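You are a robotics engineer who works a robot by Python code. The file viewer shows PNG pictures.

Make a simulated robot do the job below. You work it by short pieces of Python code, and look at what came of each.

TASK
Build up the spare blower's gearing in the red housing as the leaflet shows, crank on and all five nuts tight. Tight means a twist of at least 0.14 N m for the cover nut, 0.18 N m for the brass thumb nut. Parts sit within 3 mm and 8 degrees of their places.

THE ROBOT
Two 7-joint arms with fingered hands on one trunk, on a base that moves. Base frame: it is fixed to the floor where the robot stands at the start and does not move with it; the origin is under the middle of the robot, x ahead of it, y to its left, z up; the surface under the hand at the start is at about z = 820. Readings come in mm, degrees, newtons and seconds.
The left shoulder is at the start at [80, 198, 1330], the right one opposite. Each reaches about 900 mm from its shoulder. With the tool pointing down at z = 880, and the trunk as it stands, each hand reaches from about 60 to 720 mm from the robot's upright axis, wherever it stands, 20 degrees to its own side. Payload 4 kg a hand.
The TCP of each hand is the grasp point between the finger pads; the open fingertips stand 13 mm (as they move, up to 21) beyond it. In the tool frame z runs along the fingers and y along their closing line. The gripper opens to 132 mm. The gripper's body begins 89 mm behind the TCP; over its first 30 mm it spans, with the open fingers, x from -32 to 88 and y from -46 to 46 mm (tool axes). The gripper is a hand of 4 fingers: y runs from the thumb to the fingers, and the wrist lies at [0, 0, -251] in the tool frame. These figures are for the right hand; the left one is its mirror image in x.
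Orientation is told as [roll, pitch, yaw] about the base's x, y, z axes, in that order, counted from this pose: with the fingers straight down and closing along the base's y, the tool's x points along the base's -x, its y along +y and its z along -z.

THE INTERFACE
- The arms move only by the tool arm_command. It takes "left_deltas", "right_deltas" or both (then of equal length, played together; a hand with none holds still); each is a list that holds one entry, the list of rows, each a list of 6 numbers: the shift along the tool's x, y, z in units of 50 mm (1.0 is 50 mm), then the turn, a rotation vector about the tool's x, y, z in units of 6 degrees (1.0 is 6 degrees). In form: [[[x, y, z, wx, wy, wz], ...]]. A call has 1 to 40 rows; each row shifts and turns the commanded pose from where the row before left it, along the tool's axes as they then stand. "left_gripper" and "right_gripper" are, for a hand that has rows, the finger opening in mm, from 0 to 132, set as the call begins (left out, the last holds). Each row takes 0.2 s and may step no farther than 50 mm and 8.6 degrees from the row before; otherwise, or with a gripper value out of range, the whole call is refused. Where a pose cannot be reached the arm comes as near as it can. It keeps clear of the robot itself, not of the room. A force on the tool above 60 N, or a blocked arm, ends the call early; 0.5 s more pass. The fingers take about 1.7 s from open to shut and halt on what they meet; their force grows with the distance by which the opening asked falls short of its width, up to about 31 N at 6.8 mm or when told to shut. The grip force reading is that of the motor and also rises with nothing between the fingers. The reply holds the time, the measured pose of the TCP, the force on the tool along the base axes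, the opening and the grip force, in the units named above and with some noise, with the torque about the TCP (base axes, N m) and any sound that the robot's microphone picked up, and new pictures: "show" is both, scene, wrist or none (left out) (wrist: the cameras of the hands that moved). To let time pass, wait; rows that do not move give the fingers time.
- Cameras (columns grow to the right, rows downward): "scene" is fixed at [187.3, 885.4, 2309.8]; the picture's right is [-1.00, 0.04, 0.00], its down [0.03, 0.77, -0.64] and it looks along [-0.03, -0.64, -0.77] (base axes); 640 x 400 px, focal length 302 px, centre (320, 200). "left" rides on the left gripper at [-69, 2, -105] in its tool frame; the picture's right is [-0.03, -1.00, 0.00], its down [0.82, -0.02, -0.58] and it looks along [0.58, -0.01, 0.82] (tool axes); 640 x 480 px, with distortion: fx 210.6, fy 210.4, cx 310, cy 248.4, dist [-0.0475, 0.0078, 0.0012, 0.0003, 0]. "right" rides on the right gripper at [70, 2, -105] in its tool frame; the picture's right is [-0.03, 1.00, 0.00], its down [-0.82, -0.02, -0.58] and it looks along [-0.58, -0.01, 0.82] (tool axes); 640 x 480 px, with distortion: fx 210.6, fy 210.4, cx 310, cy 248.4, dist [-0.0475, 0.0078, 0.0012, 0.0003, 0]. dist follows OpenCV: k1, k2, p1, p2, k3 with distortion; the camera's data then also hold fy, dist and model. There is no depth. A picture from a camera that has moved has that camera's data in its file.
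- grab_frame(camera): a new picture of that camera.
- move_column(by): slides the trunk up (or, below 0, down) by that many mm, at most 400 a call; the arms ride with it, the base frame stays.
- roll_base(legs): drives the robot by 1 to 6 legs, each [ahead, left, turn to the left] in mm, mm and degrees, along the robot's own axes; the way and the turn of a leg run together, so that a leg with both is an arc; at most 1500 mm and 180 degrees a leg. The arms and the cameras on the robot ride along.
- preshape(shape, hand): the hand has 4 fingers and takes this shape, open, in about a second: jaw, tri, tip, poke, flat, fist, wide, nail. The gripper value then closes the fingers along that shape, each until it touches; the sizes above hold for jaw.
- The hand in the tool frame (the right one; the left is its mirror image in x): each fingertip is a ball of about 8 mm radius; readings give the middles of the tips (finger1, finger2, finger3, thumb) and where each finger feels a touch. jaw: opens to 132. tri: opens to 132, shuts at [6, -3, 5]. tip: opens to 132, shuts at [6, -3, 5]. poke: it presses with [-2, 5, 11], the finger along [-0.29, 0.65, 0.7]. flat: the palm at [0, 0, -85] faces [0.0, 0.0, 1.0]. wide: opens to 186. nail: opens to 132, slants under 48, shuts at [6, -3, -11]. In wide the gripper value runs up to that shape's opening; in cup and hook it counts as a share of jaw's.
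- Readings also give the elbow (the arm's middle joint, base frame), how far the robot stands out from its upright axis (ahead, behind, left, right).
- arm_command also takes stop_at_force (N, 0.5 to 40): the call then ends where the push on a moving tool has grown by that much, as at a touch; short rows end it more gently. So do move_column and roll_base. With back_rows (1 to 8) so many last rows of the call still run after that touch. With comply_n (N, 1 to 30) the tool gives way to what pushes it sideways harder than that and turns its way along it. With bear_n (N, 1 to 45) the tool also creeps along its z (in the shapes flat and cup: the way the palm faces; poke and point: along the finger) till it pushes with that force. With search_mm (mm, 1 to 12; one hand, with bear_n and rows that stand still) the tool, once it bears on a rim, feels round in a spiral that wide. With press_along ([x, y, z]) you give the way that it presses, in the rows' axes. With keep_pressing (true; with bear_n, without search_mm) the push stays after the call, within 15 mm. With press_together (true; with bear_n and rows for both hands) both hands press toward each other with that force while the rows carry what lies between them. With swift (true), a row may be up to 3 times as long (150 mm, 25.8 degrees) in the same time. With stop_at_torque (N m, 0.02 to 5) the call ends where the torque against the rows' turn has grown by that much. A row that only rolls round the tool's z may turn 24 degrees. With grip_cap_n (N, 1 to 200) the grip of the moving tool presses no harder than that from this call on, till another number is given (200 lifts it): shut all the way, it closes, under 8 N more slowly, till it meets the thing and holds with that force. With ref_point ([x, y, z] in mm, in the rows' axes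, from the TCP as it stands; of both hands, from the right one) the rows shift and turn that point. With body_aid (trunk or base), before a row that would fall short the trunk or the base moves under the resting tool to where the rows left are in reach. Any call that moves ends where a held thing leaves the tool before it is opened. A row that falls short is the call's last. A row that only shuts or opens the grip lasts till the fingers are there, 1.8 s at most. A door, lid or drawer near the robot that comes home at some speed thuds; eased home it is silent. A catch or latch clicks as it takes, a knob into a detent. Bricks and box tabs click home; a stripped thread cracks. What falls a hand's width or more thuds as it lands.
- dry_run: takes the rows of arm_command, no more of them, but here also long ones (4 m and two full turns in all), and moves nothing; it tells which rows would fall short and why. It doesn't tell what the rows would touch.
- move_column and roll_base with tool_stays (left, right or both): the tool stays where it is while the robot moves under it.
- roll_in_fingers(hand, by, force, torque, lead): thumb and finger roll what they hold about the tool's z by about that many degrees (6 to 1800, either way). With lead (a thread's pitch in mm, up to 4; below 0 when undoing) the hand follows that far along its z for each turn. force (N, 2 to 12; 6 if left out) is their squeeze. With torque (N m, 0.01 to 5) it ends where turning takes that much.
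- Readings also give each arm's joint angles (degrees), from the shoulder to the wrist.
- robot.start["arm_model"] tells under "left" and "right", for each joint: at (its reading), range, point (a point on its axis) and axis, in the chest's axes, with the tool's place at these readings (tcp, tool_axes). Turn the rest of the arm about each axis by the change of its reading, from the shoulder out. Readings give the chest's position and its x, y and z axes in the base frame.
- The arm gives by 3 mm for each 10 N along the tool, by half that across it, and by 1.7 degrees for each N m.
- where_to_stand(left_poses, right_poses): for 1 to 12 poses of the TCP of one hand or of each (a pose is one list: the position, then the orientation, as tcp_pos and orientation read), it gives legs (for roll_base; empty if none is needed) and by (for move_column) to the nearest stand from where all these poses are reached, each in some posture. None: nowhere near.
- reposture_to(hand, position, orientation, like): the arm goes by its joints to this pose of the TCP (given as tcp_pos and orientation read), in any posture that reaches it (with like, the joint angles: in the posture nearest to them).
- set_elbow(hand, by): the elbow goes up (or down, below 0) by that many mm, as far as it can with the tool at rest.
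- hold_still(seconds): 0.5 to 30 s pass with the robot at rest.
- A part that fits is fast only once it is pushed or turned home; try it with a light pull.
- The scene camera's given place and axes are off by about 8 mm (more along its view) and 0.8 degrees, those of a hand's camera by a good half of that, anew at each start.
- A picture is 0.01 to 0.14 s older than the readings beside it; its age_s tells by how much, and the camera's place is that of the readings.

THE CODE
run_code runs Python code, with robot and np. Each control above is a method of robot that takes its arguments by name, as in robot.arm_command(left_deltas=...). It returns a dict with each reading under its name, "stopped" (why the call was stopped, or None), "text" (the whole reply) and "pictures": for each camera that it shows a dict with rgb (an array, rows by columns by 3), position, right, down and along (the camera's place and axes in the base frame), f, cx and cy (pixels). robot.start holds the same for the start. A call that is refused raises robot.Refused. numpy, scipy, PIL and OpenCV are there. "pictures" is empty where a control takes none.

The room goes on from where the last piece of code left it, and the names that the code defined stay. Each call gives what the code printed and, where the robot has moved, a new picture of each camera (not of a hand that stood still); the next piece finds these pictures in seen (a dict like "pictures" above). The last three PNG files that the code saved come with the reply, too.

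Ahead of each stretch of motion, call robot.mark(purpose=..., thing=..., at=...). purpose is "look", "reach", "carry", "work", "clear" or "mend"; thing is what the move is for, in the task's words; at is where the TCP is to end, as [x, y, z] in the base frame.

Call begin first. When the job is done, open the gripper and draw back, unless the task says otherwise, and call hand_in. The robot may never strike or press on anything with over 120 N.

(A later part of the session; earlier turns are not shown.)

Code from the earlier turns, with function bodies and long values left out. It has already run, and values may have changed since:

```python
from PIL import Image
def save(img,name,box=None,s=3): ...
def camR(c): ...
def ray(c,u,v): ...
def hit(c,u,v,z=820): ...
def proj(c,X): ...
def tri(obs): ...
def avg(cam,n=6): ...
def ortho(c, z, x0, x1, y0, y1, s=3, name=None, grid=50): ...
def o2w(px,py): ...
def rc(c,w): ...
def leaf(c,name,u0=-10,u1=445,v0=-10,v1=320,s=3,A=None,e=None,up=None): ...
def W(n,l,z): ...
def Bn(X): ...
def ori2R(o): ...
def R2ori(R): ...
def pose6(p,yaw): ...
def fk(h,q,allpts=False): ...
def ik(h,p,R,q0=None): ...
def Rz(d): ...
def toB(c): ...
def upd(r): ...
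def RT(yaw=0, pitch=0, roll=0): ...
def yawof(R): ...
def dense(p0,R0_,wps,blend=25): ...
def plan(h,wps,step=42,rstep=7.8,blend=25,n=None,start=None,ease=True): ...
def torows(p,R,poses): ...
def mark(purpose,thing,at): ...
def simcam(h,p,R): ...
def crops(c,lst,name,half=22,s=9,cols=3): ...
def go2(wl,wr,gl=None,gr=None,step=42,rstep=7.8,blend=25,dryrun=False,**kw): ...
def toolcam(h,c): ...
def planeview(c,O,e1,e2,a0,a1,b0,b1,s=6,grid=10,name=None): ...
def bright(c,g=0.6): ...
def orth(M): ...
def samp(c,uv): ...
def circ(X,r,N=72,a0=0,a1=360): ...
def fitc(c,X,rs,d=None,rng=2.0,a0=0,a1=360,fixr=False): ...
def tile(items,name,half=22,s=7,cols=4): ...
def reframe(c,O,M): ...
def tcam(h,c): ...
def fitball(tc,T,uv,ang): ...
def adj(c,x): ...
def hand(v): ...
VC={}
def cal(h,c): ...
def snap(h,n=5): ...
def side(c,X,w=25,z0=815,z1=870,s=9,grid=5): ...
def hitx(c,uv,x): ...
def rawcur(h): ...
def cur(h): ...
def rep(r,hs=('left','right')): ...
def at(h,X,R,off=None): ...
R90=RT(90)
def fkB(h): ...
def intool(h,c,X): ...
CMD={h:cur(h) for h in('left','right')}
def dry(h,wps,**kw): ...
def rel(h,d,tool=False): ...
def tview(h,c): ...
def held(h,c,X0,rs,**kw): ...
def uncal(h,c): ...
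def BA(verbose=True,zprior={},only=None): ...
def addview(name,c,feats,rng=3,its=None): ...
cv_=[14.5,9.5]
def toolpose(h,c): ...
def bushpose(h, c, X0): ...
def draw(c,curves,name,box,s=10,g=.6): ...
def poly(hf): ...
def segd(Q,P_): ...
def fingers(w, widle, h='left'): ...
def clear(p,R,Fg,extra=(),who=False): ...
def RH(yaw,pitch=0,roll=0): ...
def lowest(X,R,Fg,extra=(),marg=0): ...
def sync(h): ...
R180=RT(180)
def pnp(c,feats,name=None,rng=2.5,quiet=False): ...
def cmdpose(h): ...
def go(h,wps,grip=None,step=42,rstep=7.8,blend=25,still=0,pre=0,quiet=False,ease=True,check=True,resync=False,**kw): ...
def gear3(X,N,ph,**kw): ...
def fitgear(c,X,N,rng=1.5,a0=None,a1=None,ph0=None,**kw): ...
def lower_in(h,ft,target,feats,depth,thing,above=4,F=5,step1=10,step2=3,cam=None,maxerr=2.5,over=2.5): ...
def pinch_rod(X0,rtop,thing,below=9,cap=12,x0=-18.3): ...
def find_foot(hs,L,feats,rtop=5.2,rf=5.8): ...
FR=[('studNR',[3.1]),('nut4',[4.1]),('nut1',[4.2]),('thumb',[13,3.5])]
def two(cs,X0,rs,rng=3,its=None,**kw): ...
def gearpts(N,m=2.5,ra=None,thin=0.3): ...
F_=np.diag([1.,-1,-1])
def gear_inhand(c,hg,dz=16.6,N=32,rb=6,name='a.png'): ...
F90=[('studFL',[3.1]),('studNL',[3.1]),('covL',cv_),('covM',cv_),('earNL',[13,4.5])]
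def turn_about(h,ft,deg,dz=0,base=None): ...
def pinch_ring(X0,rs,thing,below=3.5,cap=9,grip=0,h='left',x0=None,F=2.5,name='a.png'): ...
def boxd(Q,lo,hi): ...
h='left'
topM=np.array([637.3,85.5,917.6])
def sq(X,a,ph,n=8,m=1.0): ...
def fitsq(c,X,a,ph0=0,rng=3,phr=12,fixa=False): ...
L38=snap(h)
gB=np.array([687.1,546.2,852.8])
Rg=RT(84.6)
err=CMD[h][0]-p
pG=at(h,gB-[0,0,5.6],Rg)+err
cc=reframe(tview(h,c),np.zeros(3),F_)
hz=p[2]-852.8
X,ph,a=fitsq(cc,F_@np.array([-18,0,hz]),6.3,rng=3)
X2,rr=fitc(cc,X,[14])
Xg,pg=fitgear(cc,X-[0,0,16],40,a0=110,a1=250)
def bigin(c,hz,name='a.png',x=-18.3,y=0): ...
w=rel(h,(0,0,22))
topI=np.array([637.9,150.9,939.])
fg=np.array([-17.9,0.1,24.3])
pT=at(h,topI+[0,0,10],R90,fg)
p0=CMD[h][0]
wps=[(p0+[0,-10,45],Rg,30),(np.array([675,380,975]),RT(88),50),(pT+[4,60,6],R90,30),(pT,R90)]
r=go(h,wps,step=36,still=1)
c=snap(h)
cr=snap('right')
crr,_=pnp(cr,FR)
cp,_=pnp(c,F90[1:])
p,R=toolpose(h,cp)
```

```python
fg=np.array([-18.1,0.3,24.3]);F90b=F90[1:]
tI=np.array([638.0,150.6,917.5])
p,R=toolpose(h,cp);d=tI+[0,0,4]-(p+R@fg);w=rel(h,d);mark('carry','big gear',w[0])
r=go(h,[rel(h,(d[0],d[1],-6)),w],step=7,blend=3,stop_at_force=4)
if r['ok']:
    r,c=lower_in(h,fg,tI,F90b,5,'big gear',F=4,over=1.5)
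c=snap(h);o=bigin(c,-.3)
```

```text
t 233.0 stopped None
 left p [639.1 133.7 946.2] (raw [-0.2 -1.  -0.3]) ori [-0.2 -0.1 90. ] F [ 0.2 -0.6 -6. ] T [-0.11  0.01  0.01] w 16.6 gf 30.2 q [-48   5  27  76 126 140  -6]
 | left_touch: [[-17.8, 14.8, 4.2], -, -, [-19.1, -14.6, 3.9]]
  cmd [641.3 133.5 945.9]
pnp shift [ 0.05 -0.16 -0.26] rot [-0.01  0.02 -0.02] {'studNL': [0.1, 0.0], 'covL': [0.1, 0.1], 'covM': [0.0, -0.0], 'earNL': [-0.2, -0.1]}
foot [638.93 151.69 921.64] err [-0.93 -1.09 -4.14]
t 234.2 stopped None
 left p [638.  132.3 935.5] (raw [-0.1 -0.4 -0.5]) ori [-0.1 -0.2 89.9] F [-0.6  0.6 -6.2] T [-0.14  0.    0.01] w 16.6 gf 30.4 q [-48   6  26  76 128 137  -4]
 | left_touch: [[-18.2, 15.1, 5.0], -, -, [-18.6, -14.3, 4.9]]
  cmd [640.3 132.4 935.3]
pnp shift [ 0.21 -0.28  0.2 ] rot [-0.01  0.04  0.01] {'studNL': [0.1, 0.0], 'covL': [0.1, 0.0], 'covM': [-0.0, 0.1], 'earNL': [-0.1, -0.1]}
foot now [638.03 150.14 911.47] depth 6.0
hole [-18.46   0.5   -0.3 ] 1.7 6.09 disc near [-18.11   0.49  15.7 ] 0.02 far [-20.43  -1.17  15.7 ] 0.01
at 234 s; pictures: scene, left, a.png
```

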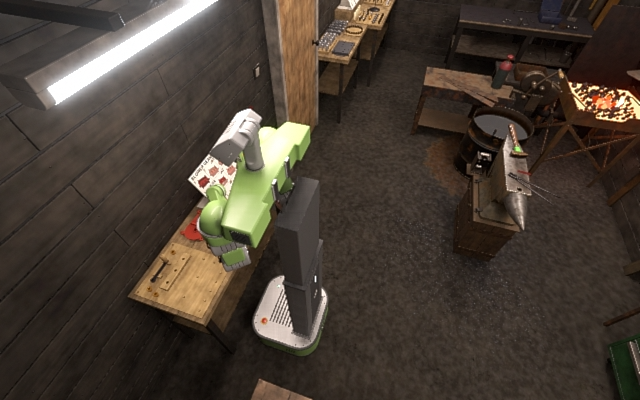

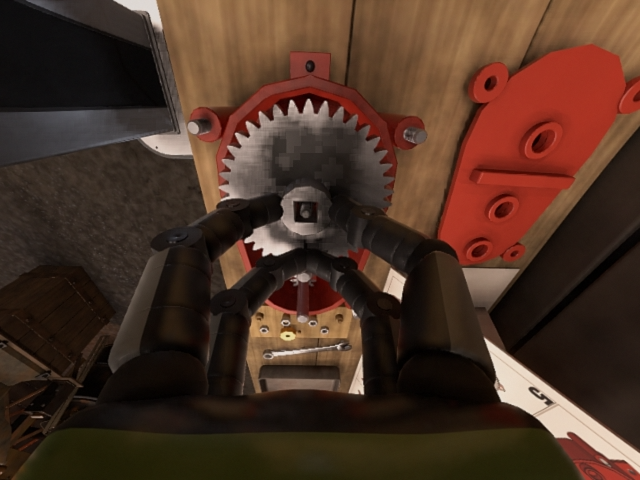

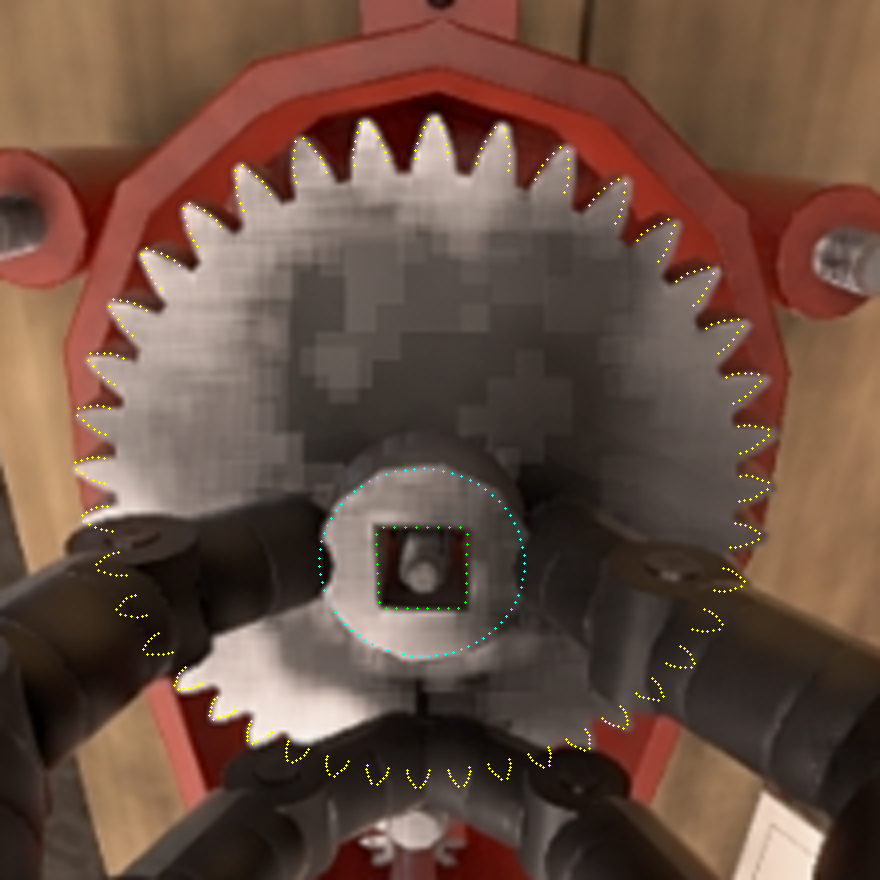

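```python
cp38,_=pnp(L38,F90[1:]);Xm,pm=fitgear(cp38,(638.1,85.3,880.1),12,a0=-10,a1=190);print(Xm,pm)
w=rel(h,(0,0.7,-28));mark('work','big gear',w[0])
r=go(h,[w],step=4,stop_at_force=3,ease=False)
c,o=pnp(snap(h),F90b);p,R=toolpose(h,c);print(p+R@fg,yawof(R));o=bigin(c,-.3)
cr=snap('right');crr,_=pnp(cr,FR)
draw(crr,[gear3(Xm,12,pm)[0]],'c.png',(440,80,640,260),5,.8);
```

```text
pnp shift [ 0.12 -0.03  0.25] rot [0.   0.01 0.02] {'covL': [0.1, -0.0], 'covM': [-0.1, 0.0]}
[637.58  85.47 880.1 ] 13.496528376697896
t 236.3 stopped None
 left p [637.7 131.7 906.7] (raw [-0.2  1.3  1. ]) ori [-0.3 -0.1 89.9] F [ 0.   0.8 -6.7] T [-0.1  -0.02 -0.01] w 16.6 gf 30.2 q [-48   7  21  75 133 130   1]
 | left_touch: [[-18.5, 15.6, 4.5], -, -, [-17.7, -14.9, 3.9]]
  cmd [640.3 133.1 907.3]
pnp shift [0.09 0.82 0.7 ] rot [ 0.07  0.06 -0.07] {'studNL': [-0.0, 0.2], 'covL': [-0.0, -0.0], 'covM': [-0.0, -0.0], 'earNL': [0.1, -0.2]}
[637.71 150.8  883.09] [-0.27 -0.13 89.97]
hole [-17.82   0.25  -0.3 ] -0.7 6.44 disc near [-17.61   0.3   15.7 ] 7.16 far [-16.45  -4.68  15.7 ] 5.97
pnp shift [-0.14 -0.18  0.68] rot [-0.01 -0.01  0.  ] {'studNR': [0.1, -0.0], 'nut4': [-0.2, 0.3], 'nut1': [0.1, -0.0], 'thumb': [-0.1, -0.1]}
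at 236 s; pictures: scene, left, a.png, c.png
```

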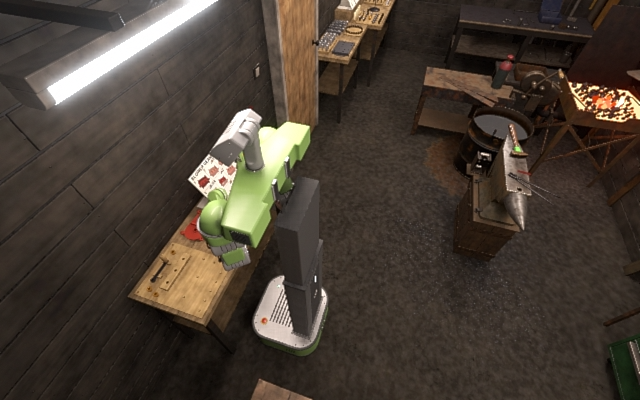

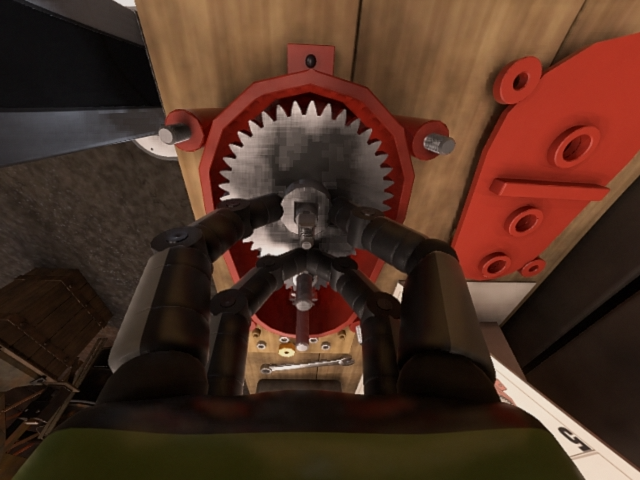

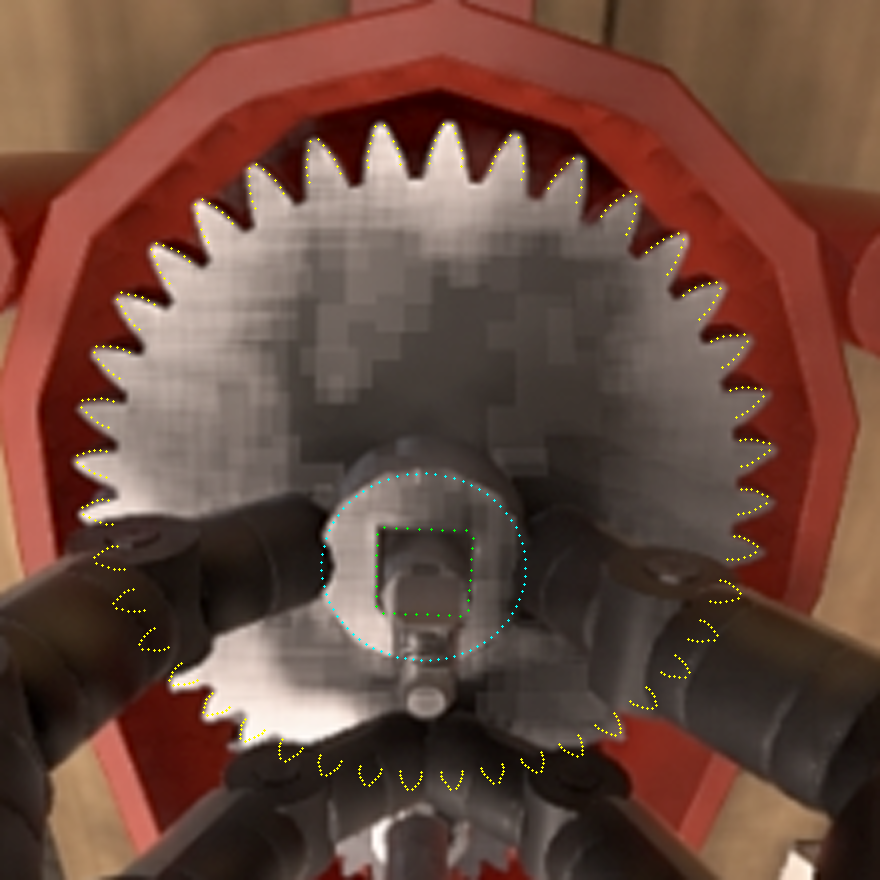

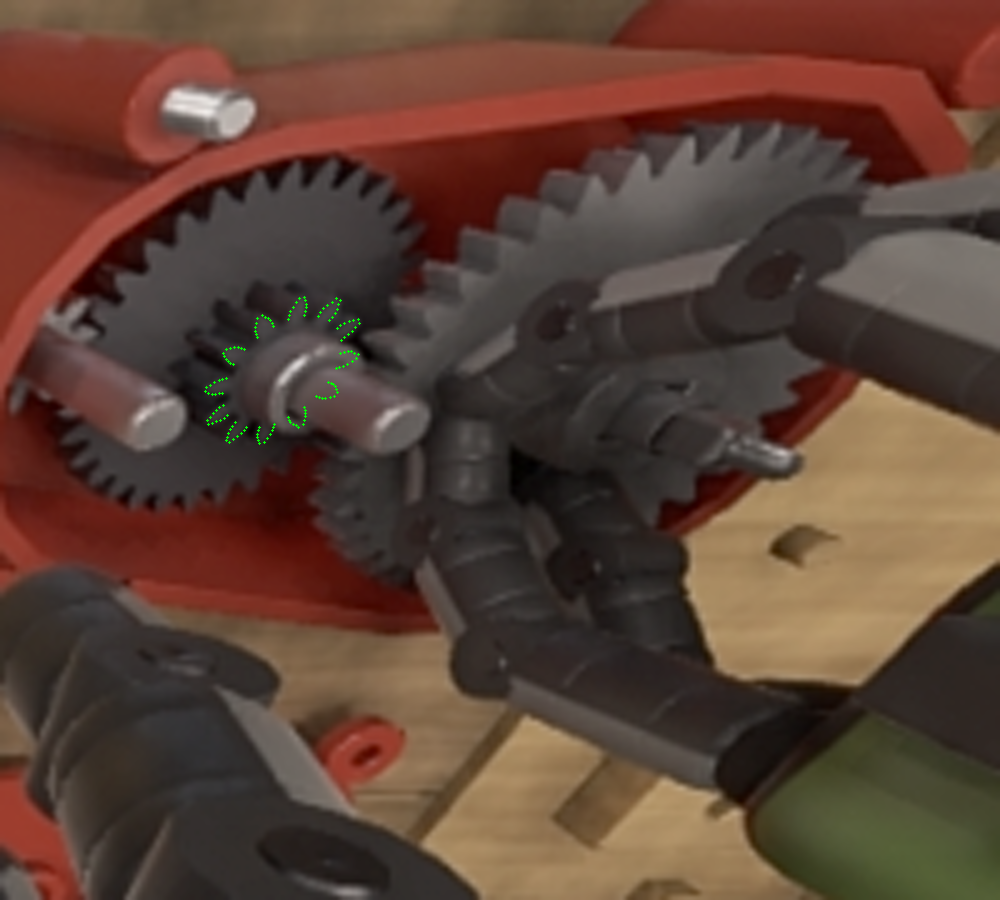

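```python
w1=turn_about(h,fg,2.3,dz=-.5);w1=(w1[0]+[0,1.0,0],w1[1]);w2=(w1[0]+[0,0,-15.5],w1[1]);mark('work','big gear',w2[0])
r=go(h,[(w1[0],w1[1],.3),w2],step=2.5,rstep=1.2,stop_at_force=4,ease=False)
c,o=pnp(snap(h),F90b);p,R=toolpose(h,c);print(p+R@fg,yawof(R));o=bigin(c,-.3)
cr=snap('right');crr,_=pnp(cr,FR)
draw(crr,[gear3(Xm,12,pm)[0]],'c.png',(440,80,640,260),5,.8);
```

```text
t 238.6 stopped None
 left p [637.6 133.4 893.3] (raw [ 1.8  0.3 -0.9]) ori [ 0.1  0.  92. ] F [-0.   0.1 -2.4] T [-0.03  0.03 -0.01] w 16.6 gf 29.8 q [-48   8  19  74 136 126   5]
 | left_touch: [[-17.4, 14.9, 4.9], -, -, [-19.0, -15.6, 4.2]]
  cmd [641.1 134.1 891.3]
pnp shift [ 0.64  0.35 -0.48] rot [ 0.03  0.03 -0.01] {'studNL': [0.1, 0.0], 'covL': [-0.0, 0.0], 'covM': [-0.0, 0.0], 'earNL': [0.0, -0.2]}
[637.37 151.91 868.52] [ 0.03  0.01 92.  ]
hole [-18.23   0.21  -0.3 ] -0.3 6.47 disc near [-18.05   0.13  15.7 ] 8.8 far [-19.44  -3.74  15.7 ] 8.62
pnp shift [-0.13 -0.17  0.59] rot [-0.01 -0.01 -0.  ] {'studNR': [0.1, -0.0], 'nut4': [-0.1, 0.2], 'nut1': [0.1, -0.0], 'thumb': [-0.1, -0.1]}
at 239 s; pictures: scene, left, a.png, c.png
```

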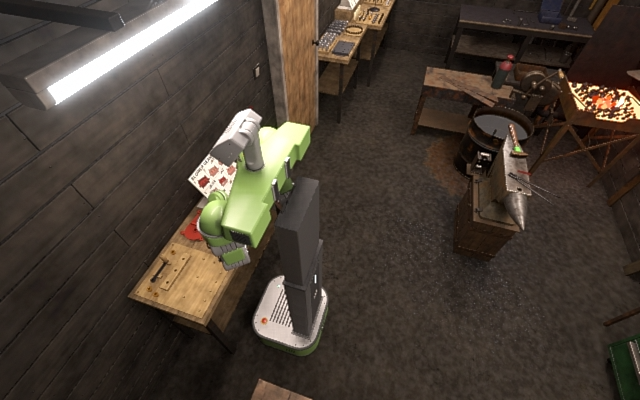

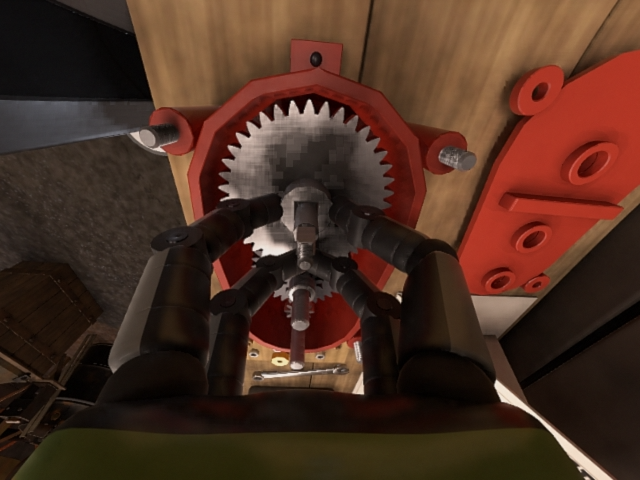

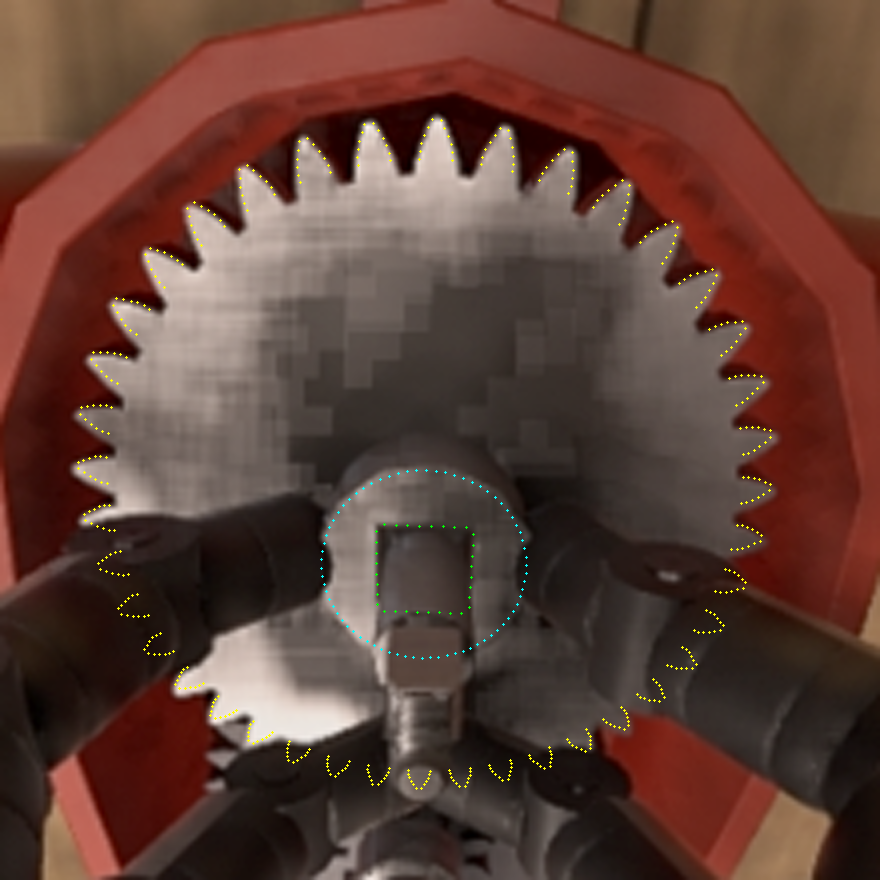

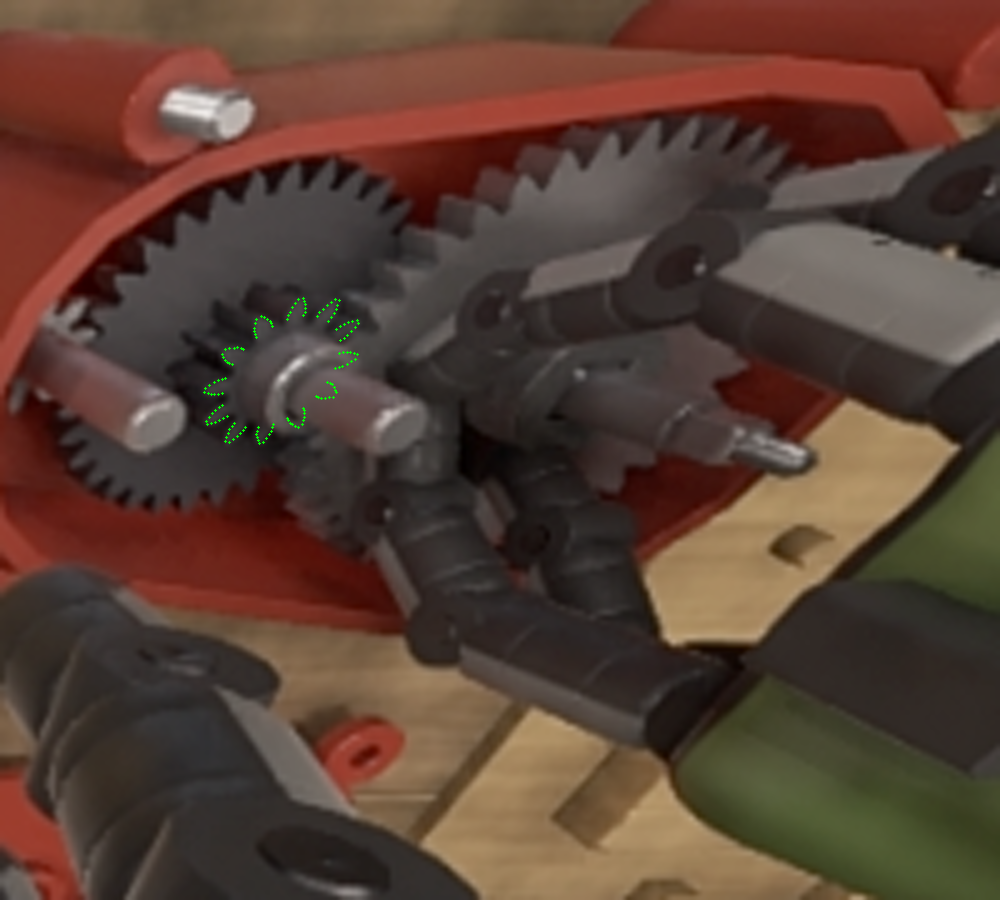

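```python
L40=c
ims=[]
for cc in (cp38,cp,L40,VC['R1']):
    ims.append(planeview(bright(cc,.8),(843,140,841),(0,-1,0),(-1,0,0),-120,120,-80,80,3,grid=20))
Image.fromarray(np.vstack([np.hstack(ims[:2]),np.hstack(ims[2:])])).save('a.png')
save(bright(L40,.8)['rgb'],'b.png',(460,130,640,310),5)
save(bright(cp,.8)['rgb'],'c.png',(410,40,620,260),5)
```

```text
at 239 s; pictures: a.png, b.png, c.png
```

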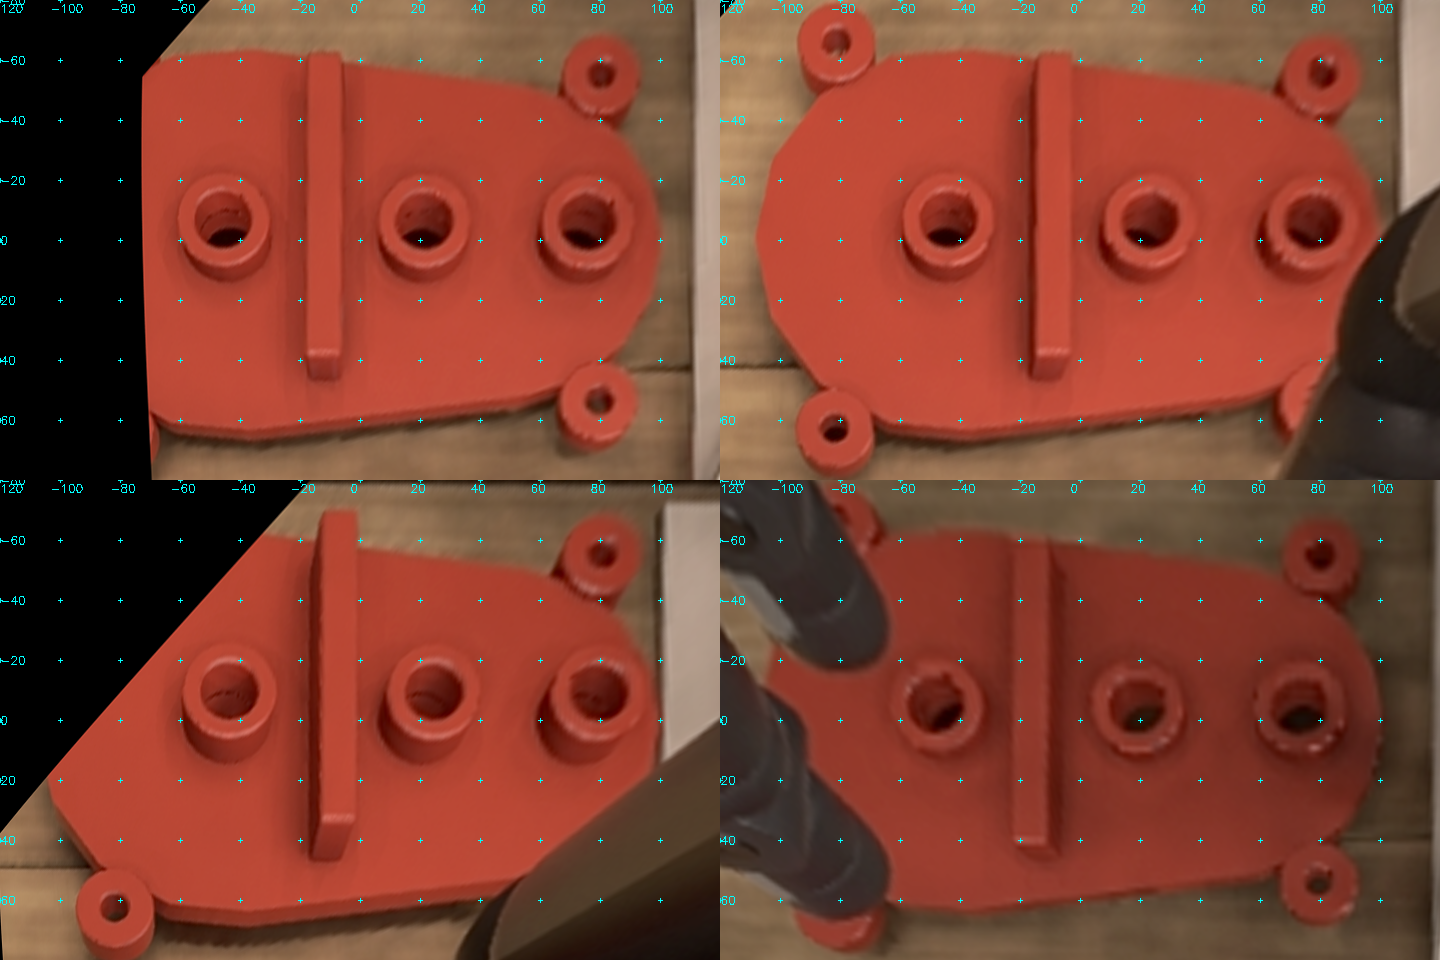

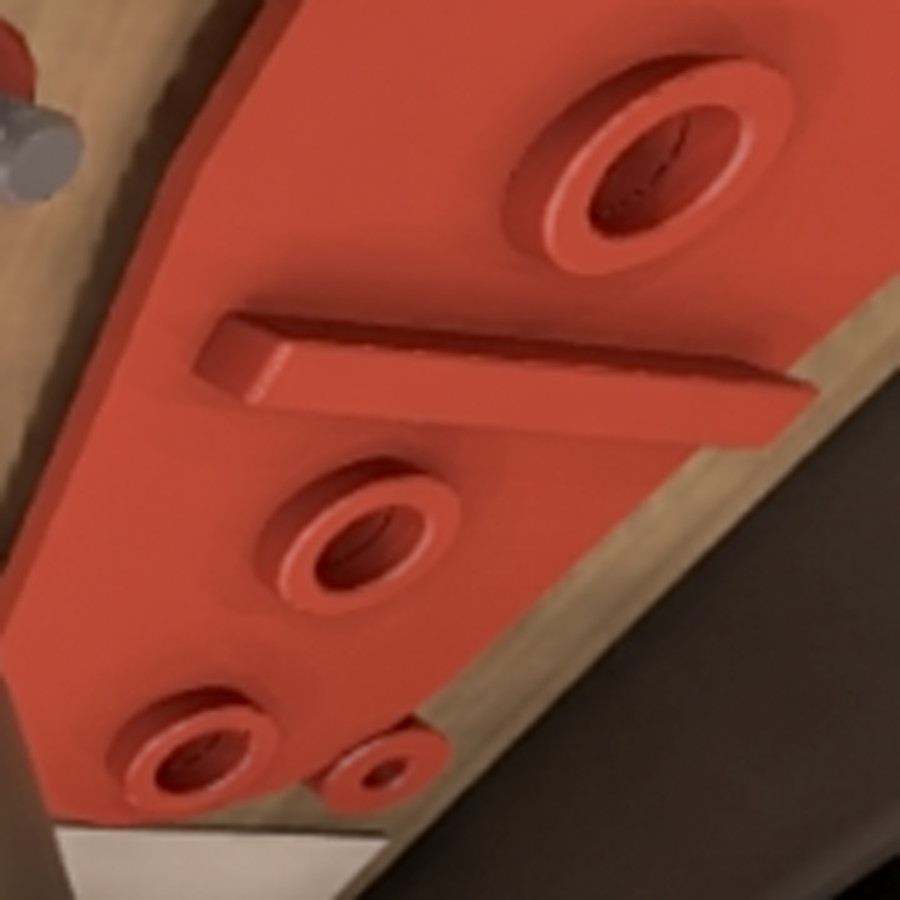

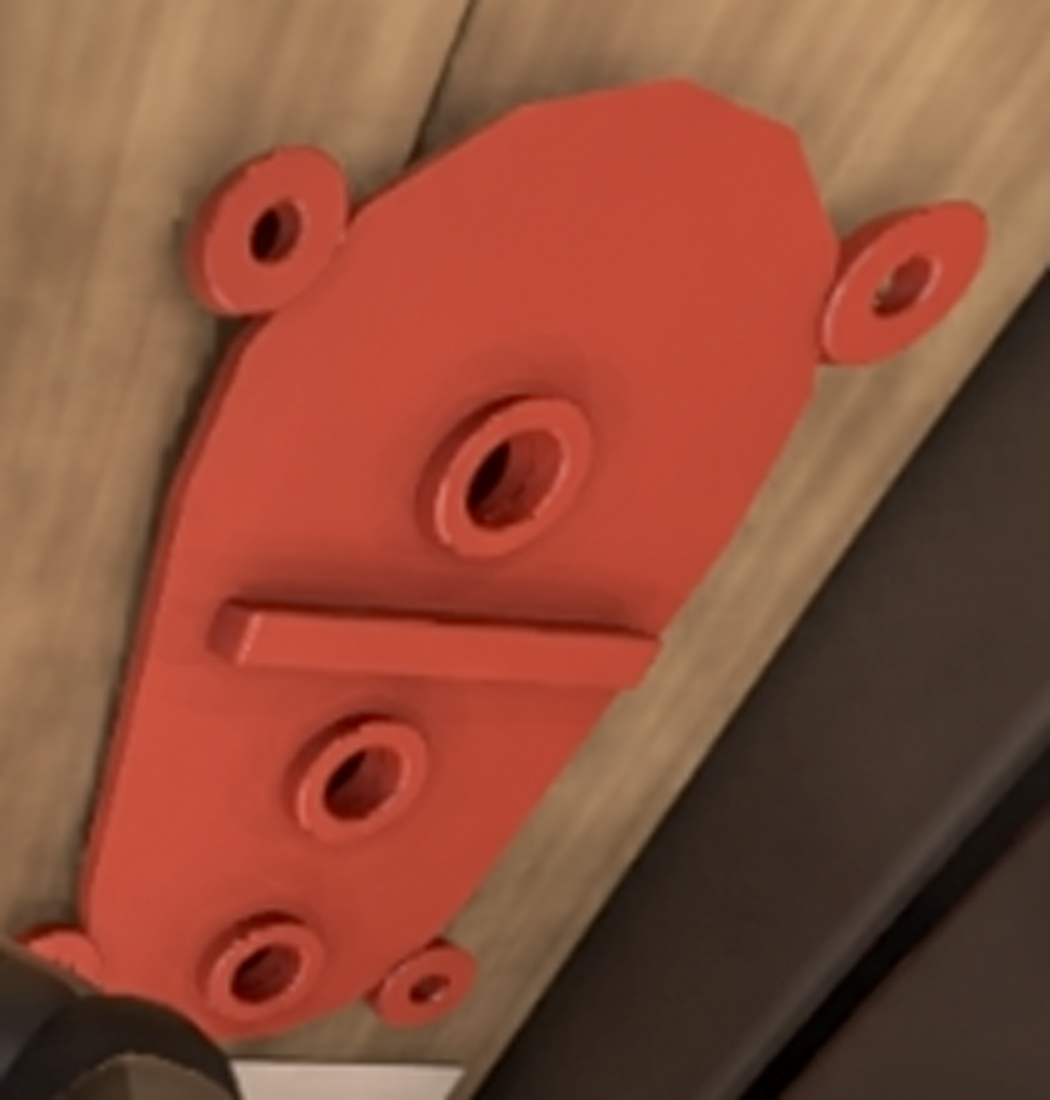

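```python
p0=CMD[h][0];p1=p0+[0,-1,72]
mark('clear','big gear',p1)
r=go(h,[(p1,RT(92))],grip=37,pre=2)
L41,_=pnp(snap(h),F90b);R11,_=pnp(snap('right'),FR)
pH=np.array([843.5,152,884.])
wps=[(np.array([720,135,972]),RT(125),40),(pH+[-12,0,35],RT(174),20),(pH,R180)]
dry(h,wps)
Xg,pg=fitgear(L41,(637.9,150.8,876.5),40,a0=0,a1=180);print(Xg,pg)
draw(L41,[gear3(Xg,40,pg)[0]],'a.png',(210,70,400,300),4,.8)
save(bright(R11,.8)['rgb'],'c.png',(440,80,640,260),5)
```

```text
t 240.9 stopped None
 left p [638.5 131.  964.8] (raw [ 0.5  0.6 -3.1]) ori [-0.1 -0.  92.1] F [-0.5  0.2  0. ] T [ 0.01  0.04 -0.05] w 36.3 gf 0.0 q [-48   5  30  76 122 145  -8]
  cmd [641.1 133.1 963.3]
pnp shift [ 0.51  0.96 -1.02] rot [0.   0.01 0.02] {'studNL': [0.2, -0.1], 'covL': [0.0, 0.0], 'covM': [0.1, 0.1], 'earNL': [-0.2, -0.1]}
pnp shift [-0.19 -0.12  0.55] rot [-0.01 -0.   -0.  ] {'studNR': [0.1, -0.1], 'nut4': [-0.1, 0.2], 'nut1': [0.1, -0.0], 'thumb': [-0.1, -0.0]}
13 rows: every row is in reach
[637.78 151.81 876.5 ] 1.8246581159512254
at 241 s; pictures: scene, left, a.png, c.png
```

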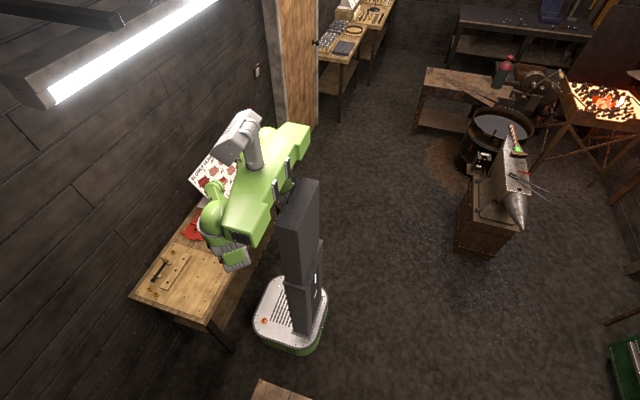

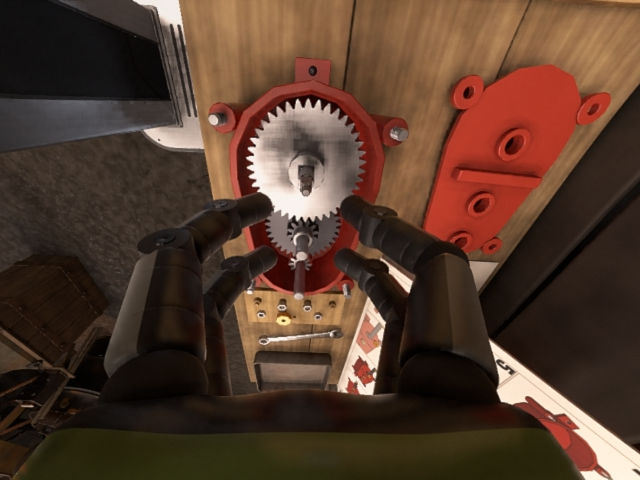

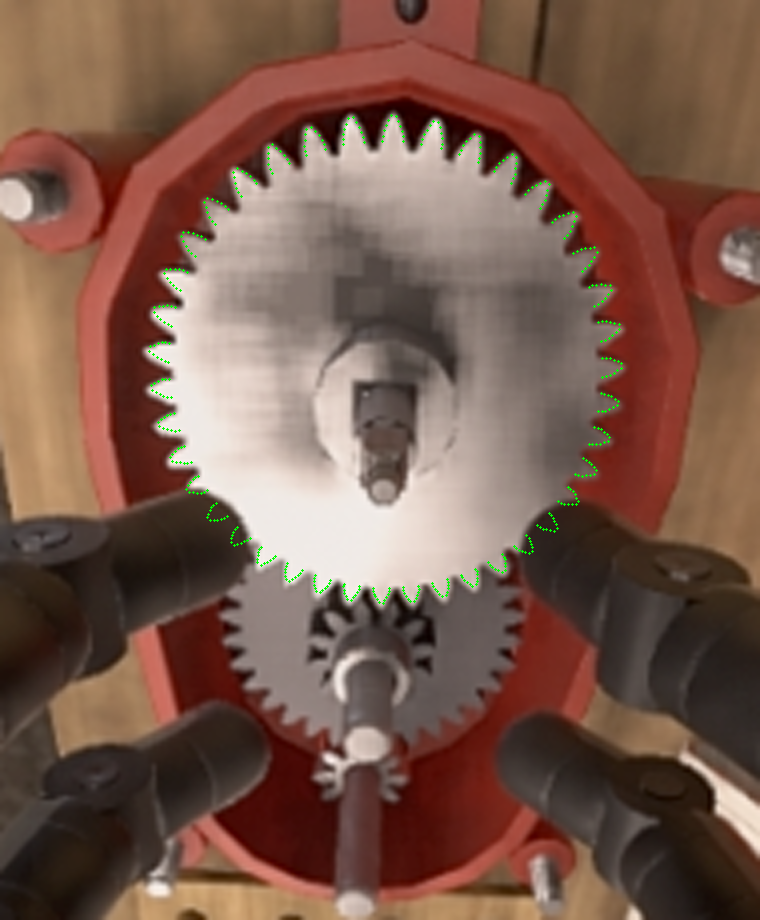

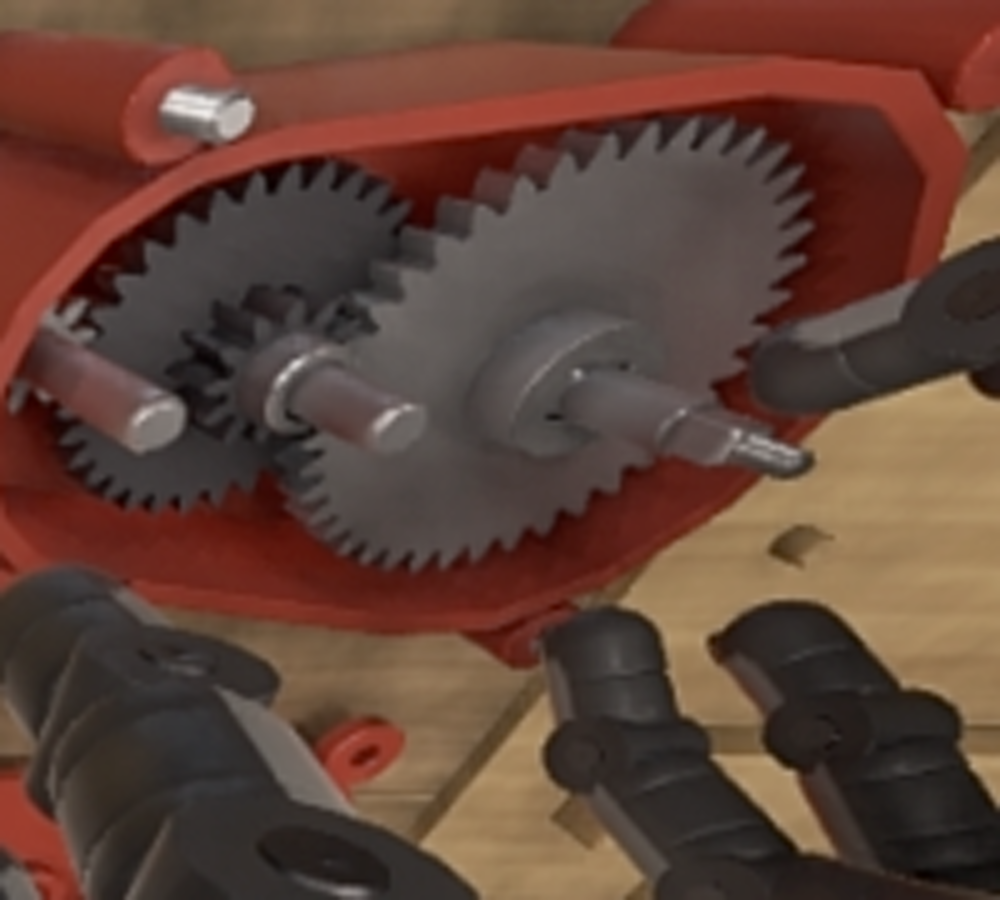

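```python
for nm,X0,rs_ in (('I',(638,153,937.5),[2.2]),('M',topM,[5]),('R',(636.9,32.4,917.6),[5])):
    its=[];print(nm,two([L41,R11],np.array(X0,float),rs_,rng=3,fixr=True))
mark('reach','cover',pH)
r=go(h,wps,grip=21,still=1)
c=snap(h);L42=c
FC=[('covL',cv_),('covM',cv_),('earNL',[13,4.5]),('earNR',[13,4.5])]
cp,o=pnp(c,FC,'b.png');print(toolpose(h,cp)[0])
def rect(n0,n1,l0,l1,z): return np.vstack([np.linspace((n0,l0,z),(n1,l0,z),30),np.linspace((n0,l1,z),(n1,l1,z),30),np.linspace((n0,l0,z),(n0,l1,z),6),np.linspace((n1,l0,z),(n1,l1,z),6)])
draw(cp,[rect(797,890,147,157,854),rect(797,890,147,157,840)],'a.png',(200,60,420,300),4,.8);
```

```text
I (array([637.51, 151.82, 938.56]), [array([-0.,  0.]), array([-0., -0.])])
M (array([637.28,  84.82, 917.37]), [array([-0.2, -0.1]), array([-0.2,  0.2])])
R (array([636.62,  32.79, 918.26]), [array([-0.1, -0. ]), array([-0.1,  0.1])])
t 245.8 stopped None
 left p [841.7 151.7 884.6] (raw [-1.9 -0.1  0.3]) ori [ -0.    0.3 179.8] F [ 0.7  0.7 -0.2] T [-0.02  0.02  0.02] w 20.2 gf 0.0 q [-32  63 -12  20 156  84  97]
  cmd [843.5 152.  884. ]
pnp shift [-1.93  0.17  2.68] rot [-0.03  0.02  0.03] {'covL': [2.1, 3.4], 'covM': [-2.4, 1.3], 'earNL': [-0.4, -0.6], 'earNR': [0.4, -0.8]}
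[839.84 151.96 887.33]
at 246 s; pictures: scene, left, b.png, a.png
```

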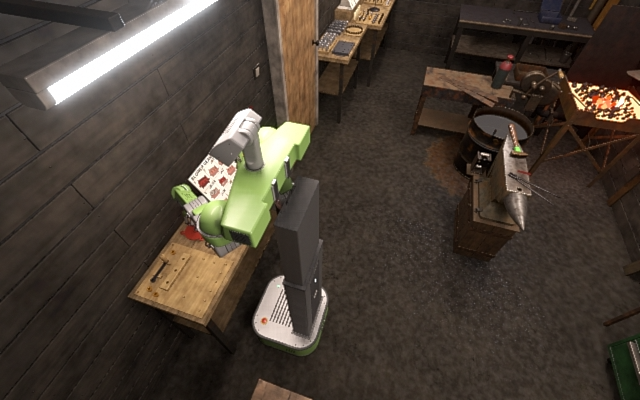

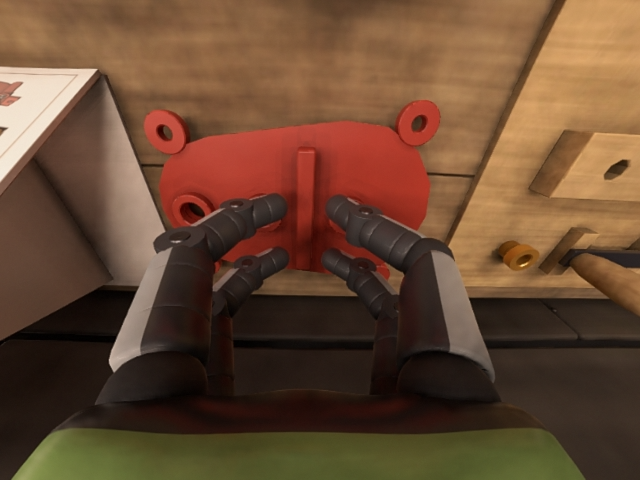

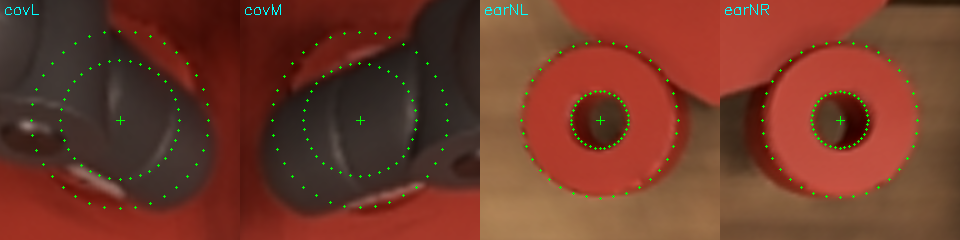

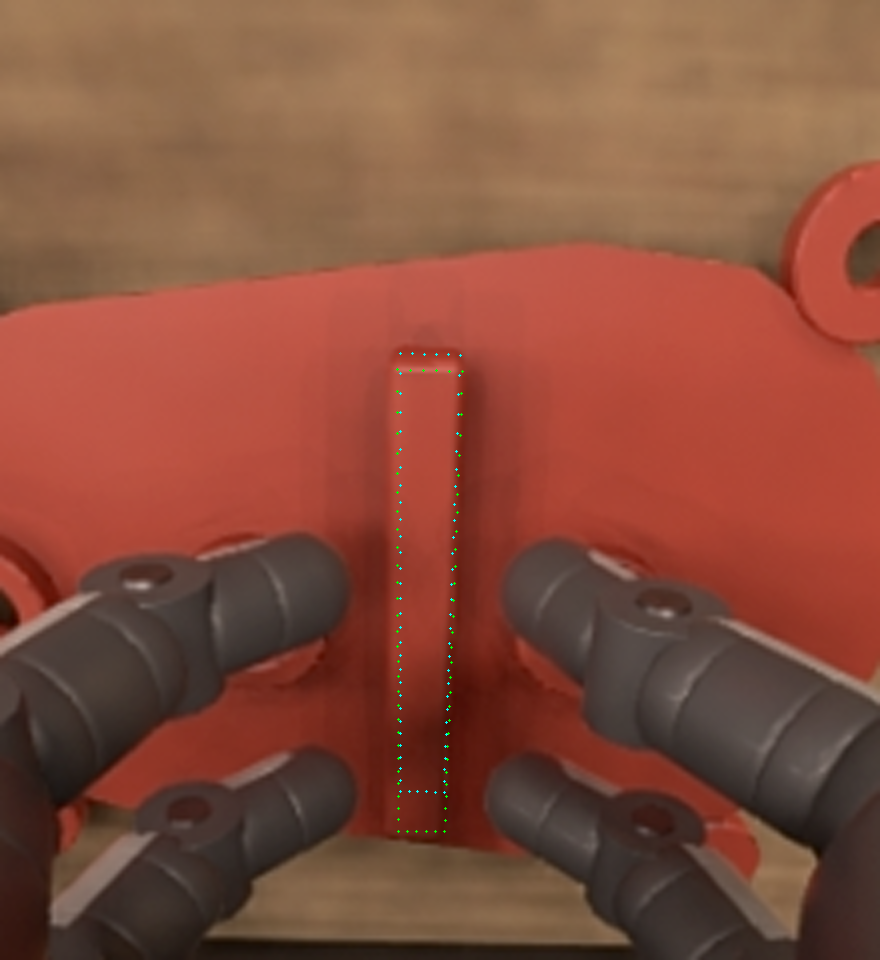

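```python
FC=[('covR',cv_,dict(a0=150,a1=360)),('earNL',[13,4.5]),('earNR',[13,4.5])]
cp,o=pnp(c,FC,'b.png');p,R=toolpose(h,cp);print(p,yawof(R))
draw(cp,[rect(797,890,146.5,156.5,854),rect(797,890,146.5,156.5,840)],'a.png',(200,60,420,300),4,.8);
d=np.array([843.5,151.6,854.0])-p;print(d)
dry(h,[rel(h,d)],step=6)
print([l for l in r['text'].split('\n') if l.startswith(('trunk','chest'))])
```

```text
pnp shift [-1.9   0.4   1.83] rot [ 0.05  0.02 -0.04] {'covR': [1.3, 0.6], 'earNL': [-0.0, -0.1], 'earNR': [-0.4, -0.5]}
[839.72 152.18 886.38] [ -0.02   0.21 179.81]
[  3.78  -0.58 -32.38]
7 rows: left hand would fall short: row 1, 3, 4, 5, 6 (row 1: the arm is stretched; short by 5.0 mm and 0.0 degrees; the last pose is in reach with the trunk moved by -50.0 mm; with body_aid the robot looks for a place from which the rows are in reach)
['trunk travel left (down, up): [-831.0, 9.0]', 'chest position: [338.9, 154.0, 1421.3]', 'chest axes: [[0.942, -0.3356, -0.0021], [0.3356, 0.942, 0.0012], [0.0016, -0.0018, 1.0]]']
at 246 s; pictures: scene, b.png, a.png
```

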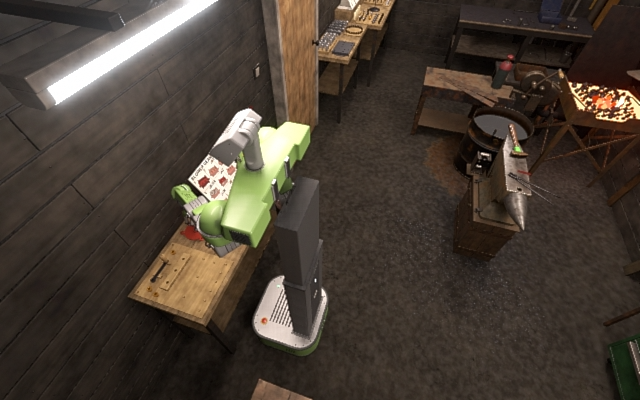

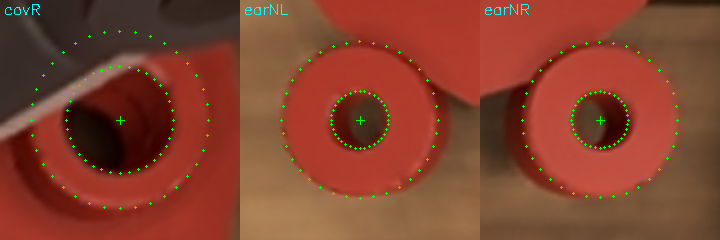

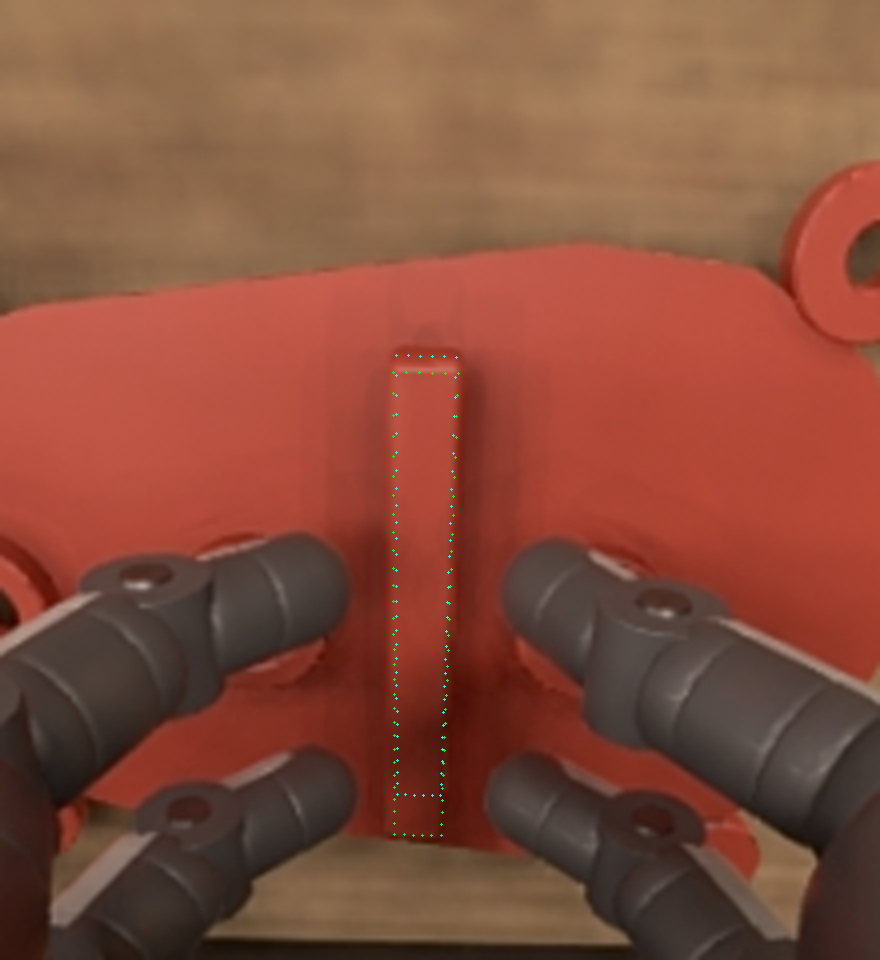

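```python
mark('reach','cover',CMD[h][0])
r=upd(robot.move_column(by=-55,tool_stays='both'));rep(r);sync('left');sync('right')
FC=[('earNL',[13,4.5]),('earNR',[13,4.5])]
c=snap(h);cp,o=pnp(c,FC);p,R=toolpose(h,cp);print(p,yawof(R))
d=np.array([843.5,151.6,854.0])-p;print(d)
dry(h,[rel(h,d)],step=6)
```

```text
t 246.3 stopped None
 left p [841.8 151.5 884.5] (raw [-1.8 -0.1  0.3]) ori [ -0.    0.3 179.7] F [ 1.2 -1.2  0.2] T [ 0.   -0.01 -0.02] w 20.2 gf 0.0 q [-32  63 -12  20 156  84  97]
 right p [ 639.5 -129.4 1038.9] (raw [-1.1 -0.6  0.5]) ori [-0.  -5.3  0.2] F [ 0.4 -0.1 -0.4] T [0.02 0.02 0.01] w 131.9 gf 0.1 q [ 36 -36  78  75 124 148  -4]
 | left hand out of reach, approached as far as the arm can: row 1
pnp shift [-1.94  0.18  1.79] rot [ 0.04 -0.01  0.03] {'earNL': [0.1, 0.0], 'earNR': [-0.1, -0.1]}
[839.77 151.68 886.26] [ -0.05   0.22 179.69]
[  3.73  -0.08 -32.26]
7 rows: left hand would fall short: row 2, 4, 5, 6 (row 2: the arm is stretched; short by 6.0 mm and 0.0 degrees; the last pose is in reach with the trunk moved by -50.0 mm; with body_aid the robot looks for a place from which the rows are in reach)
at 246 s; pictures: scene
```

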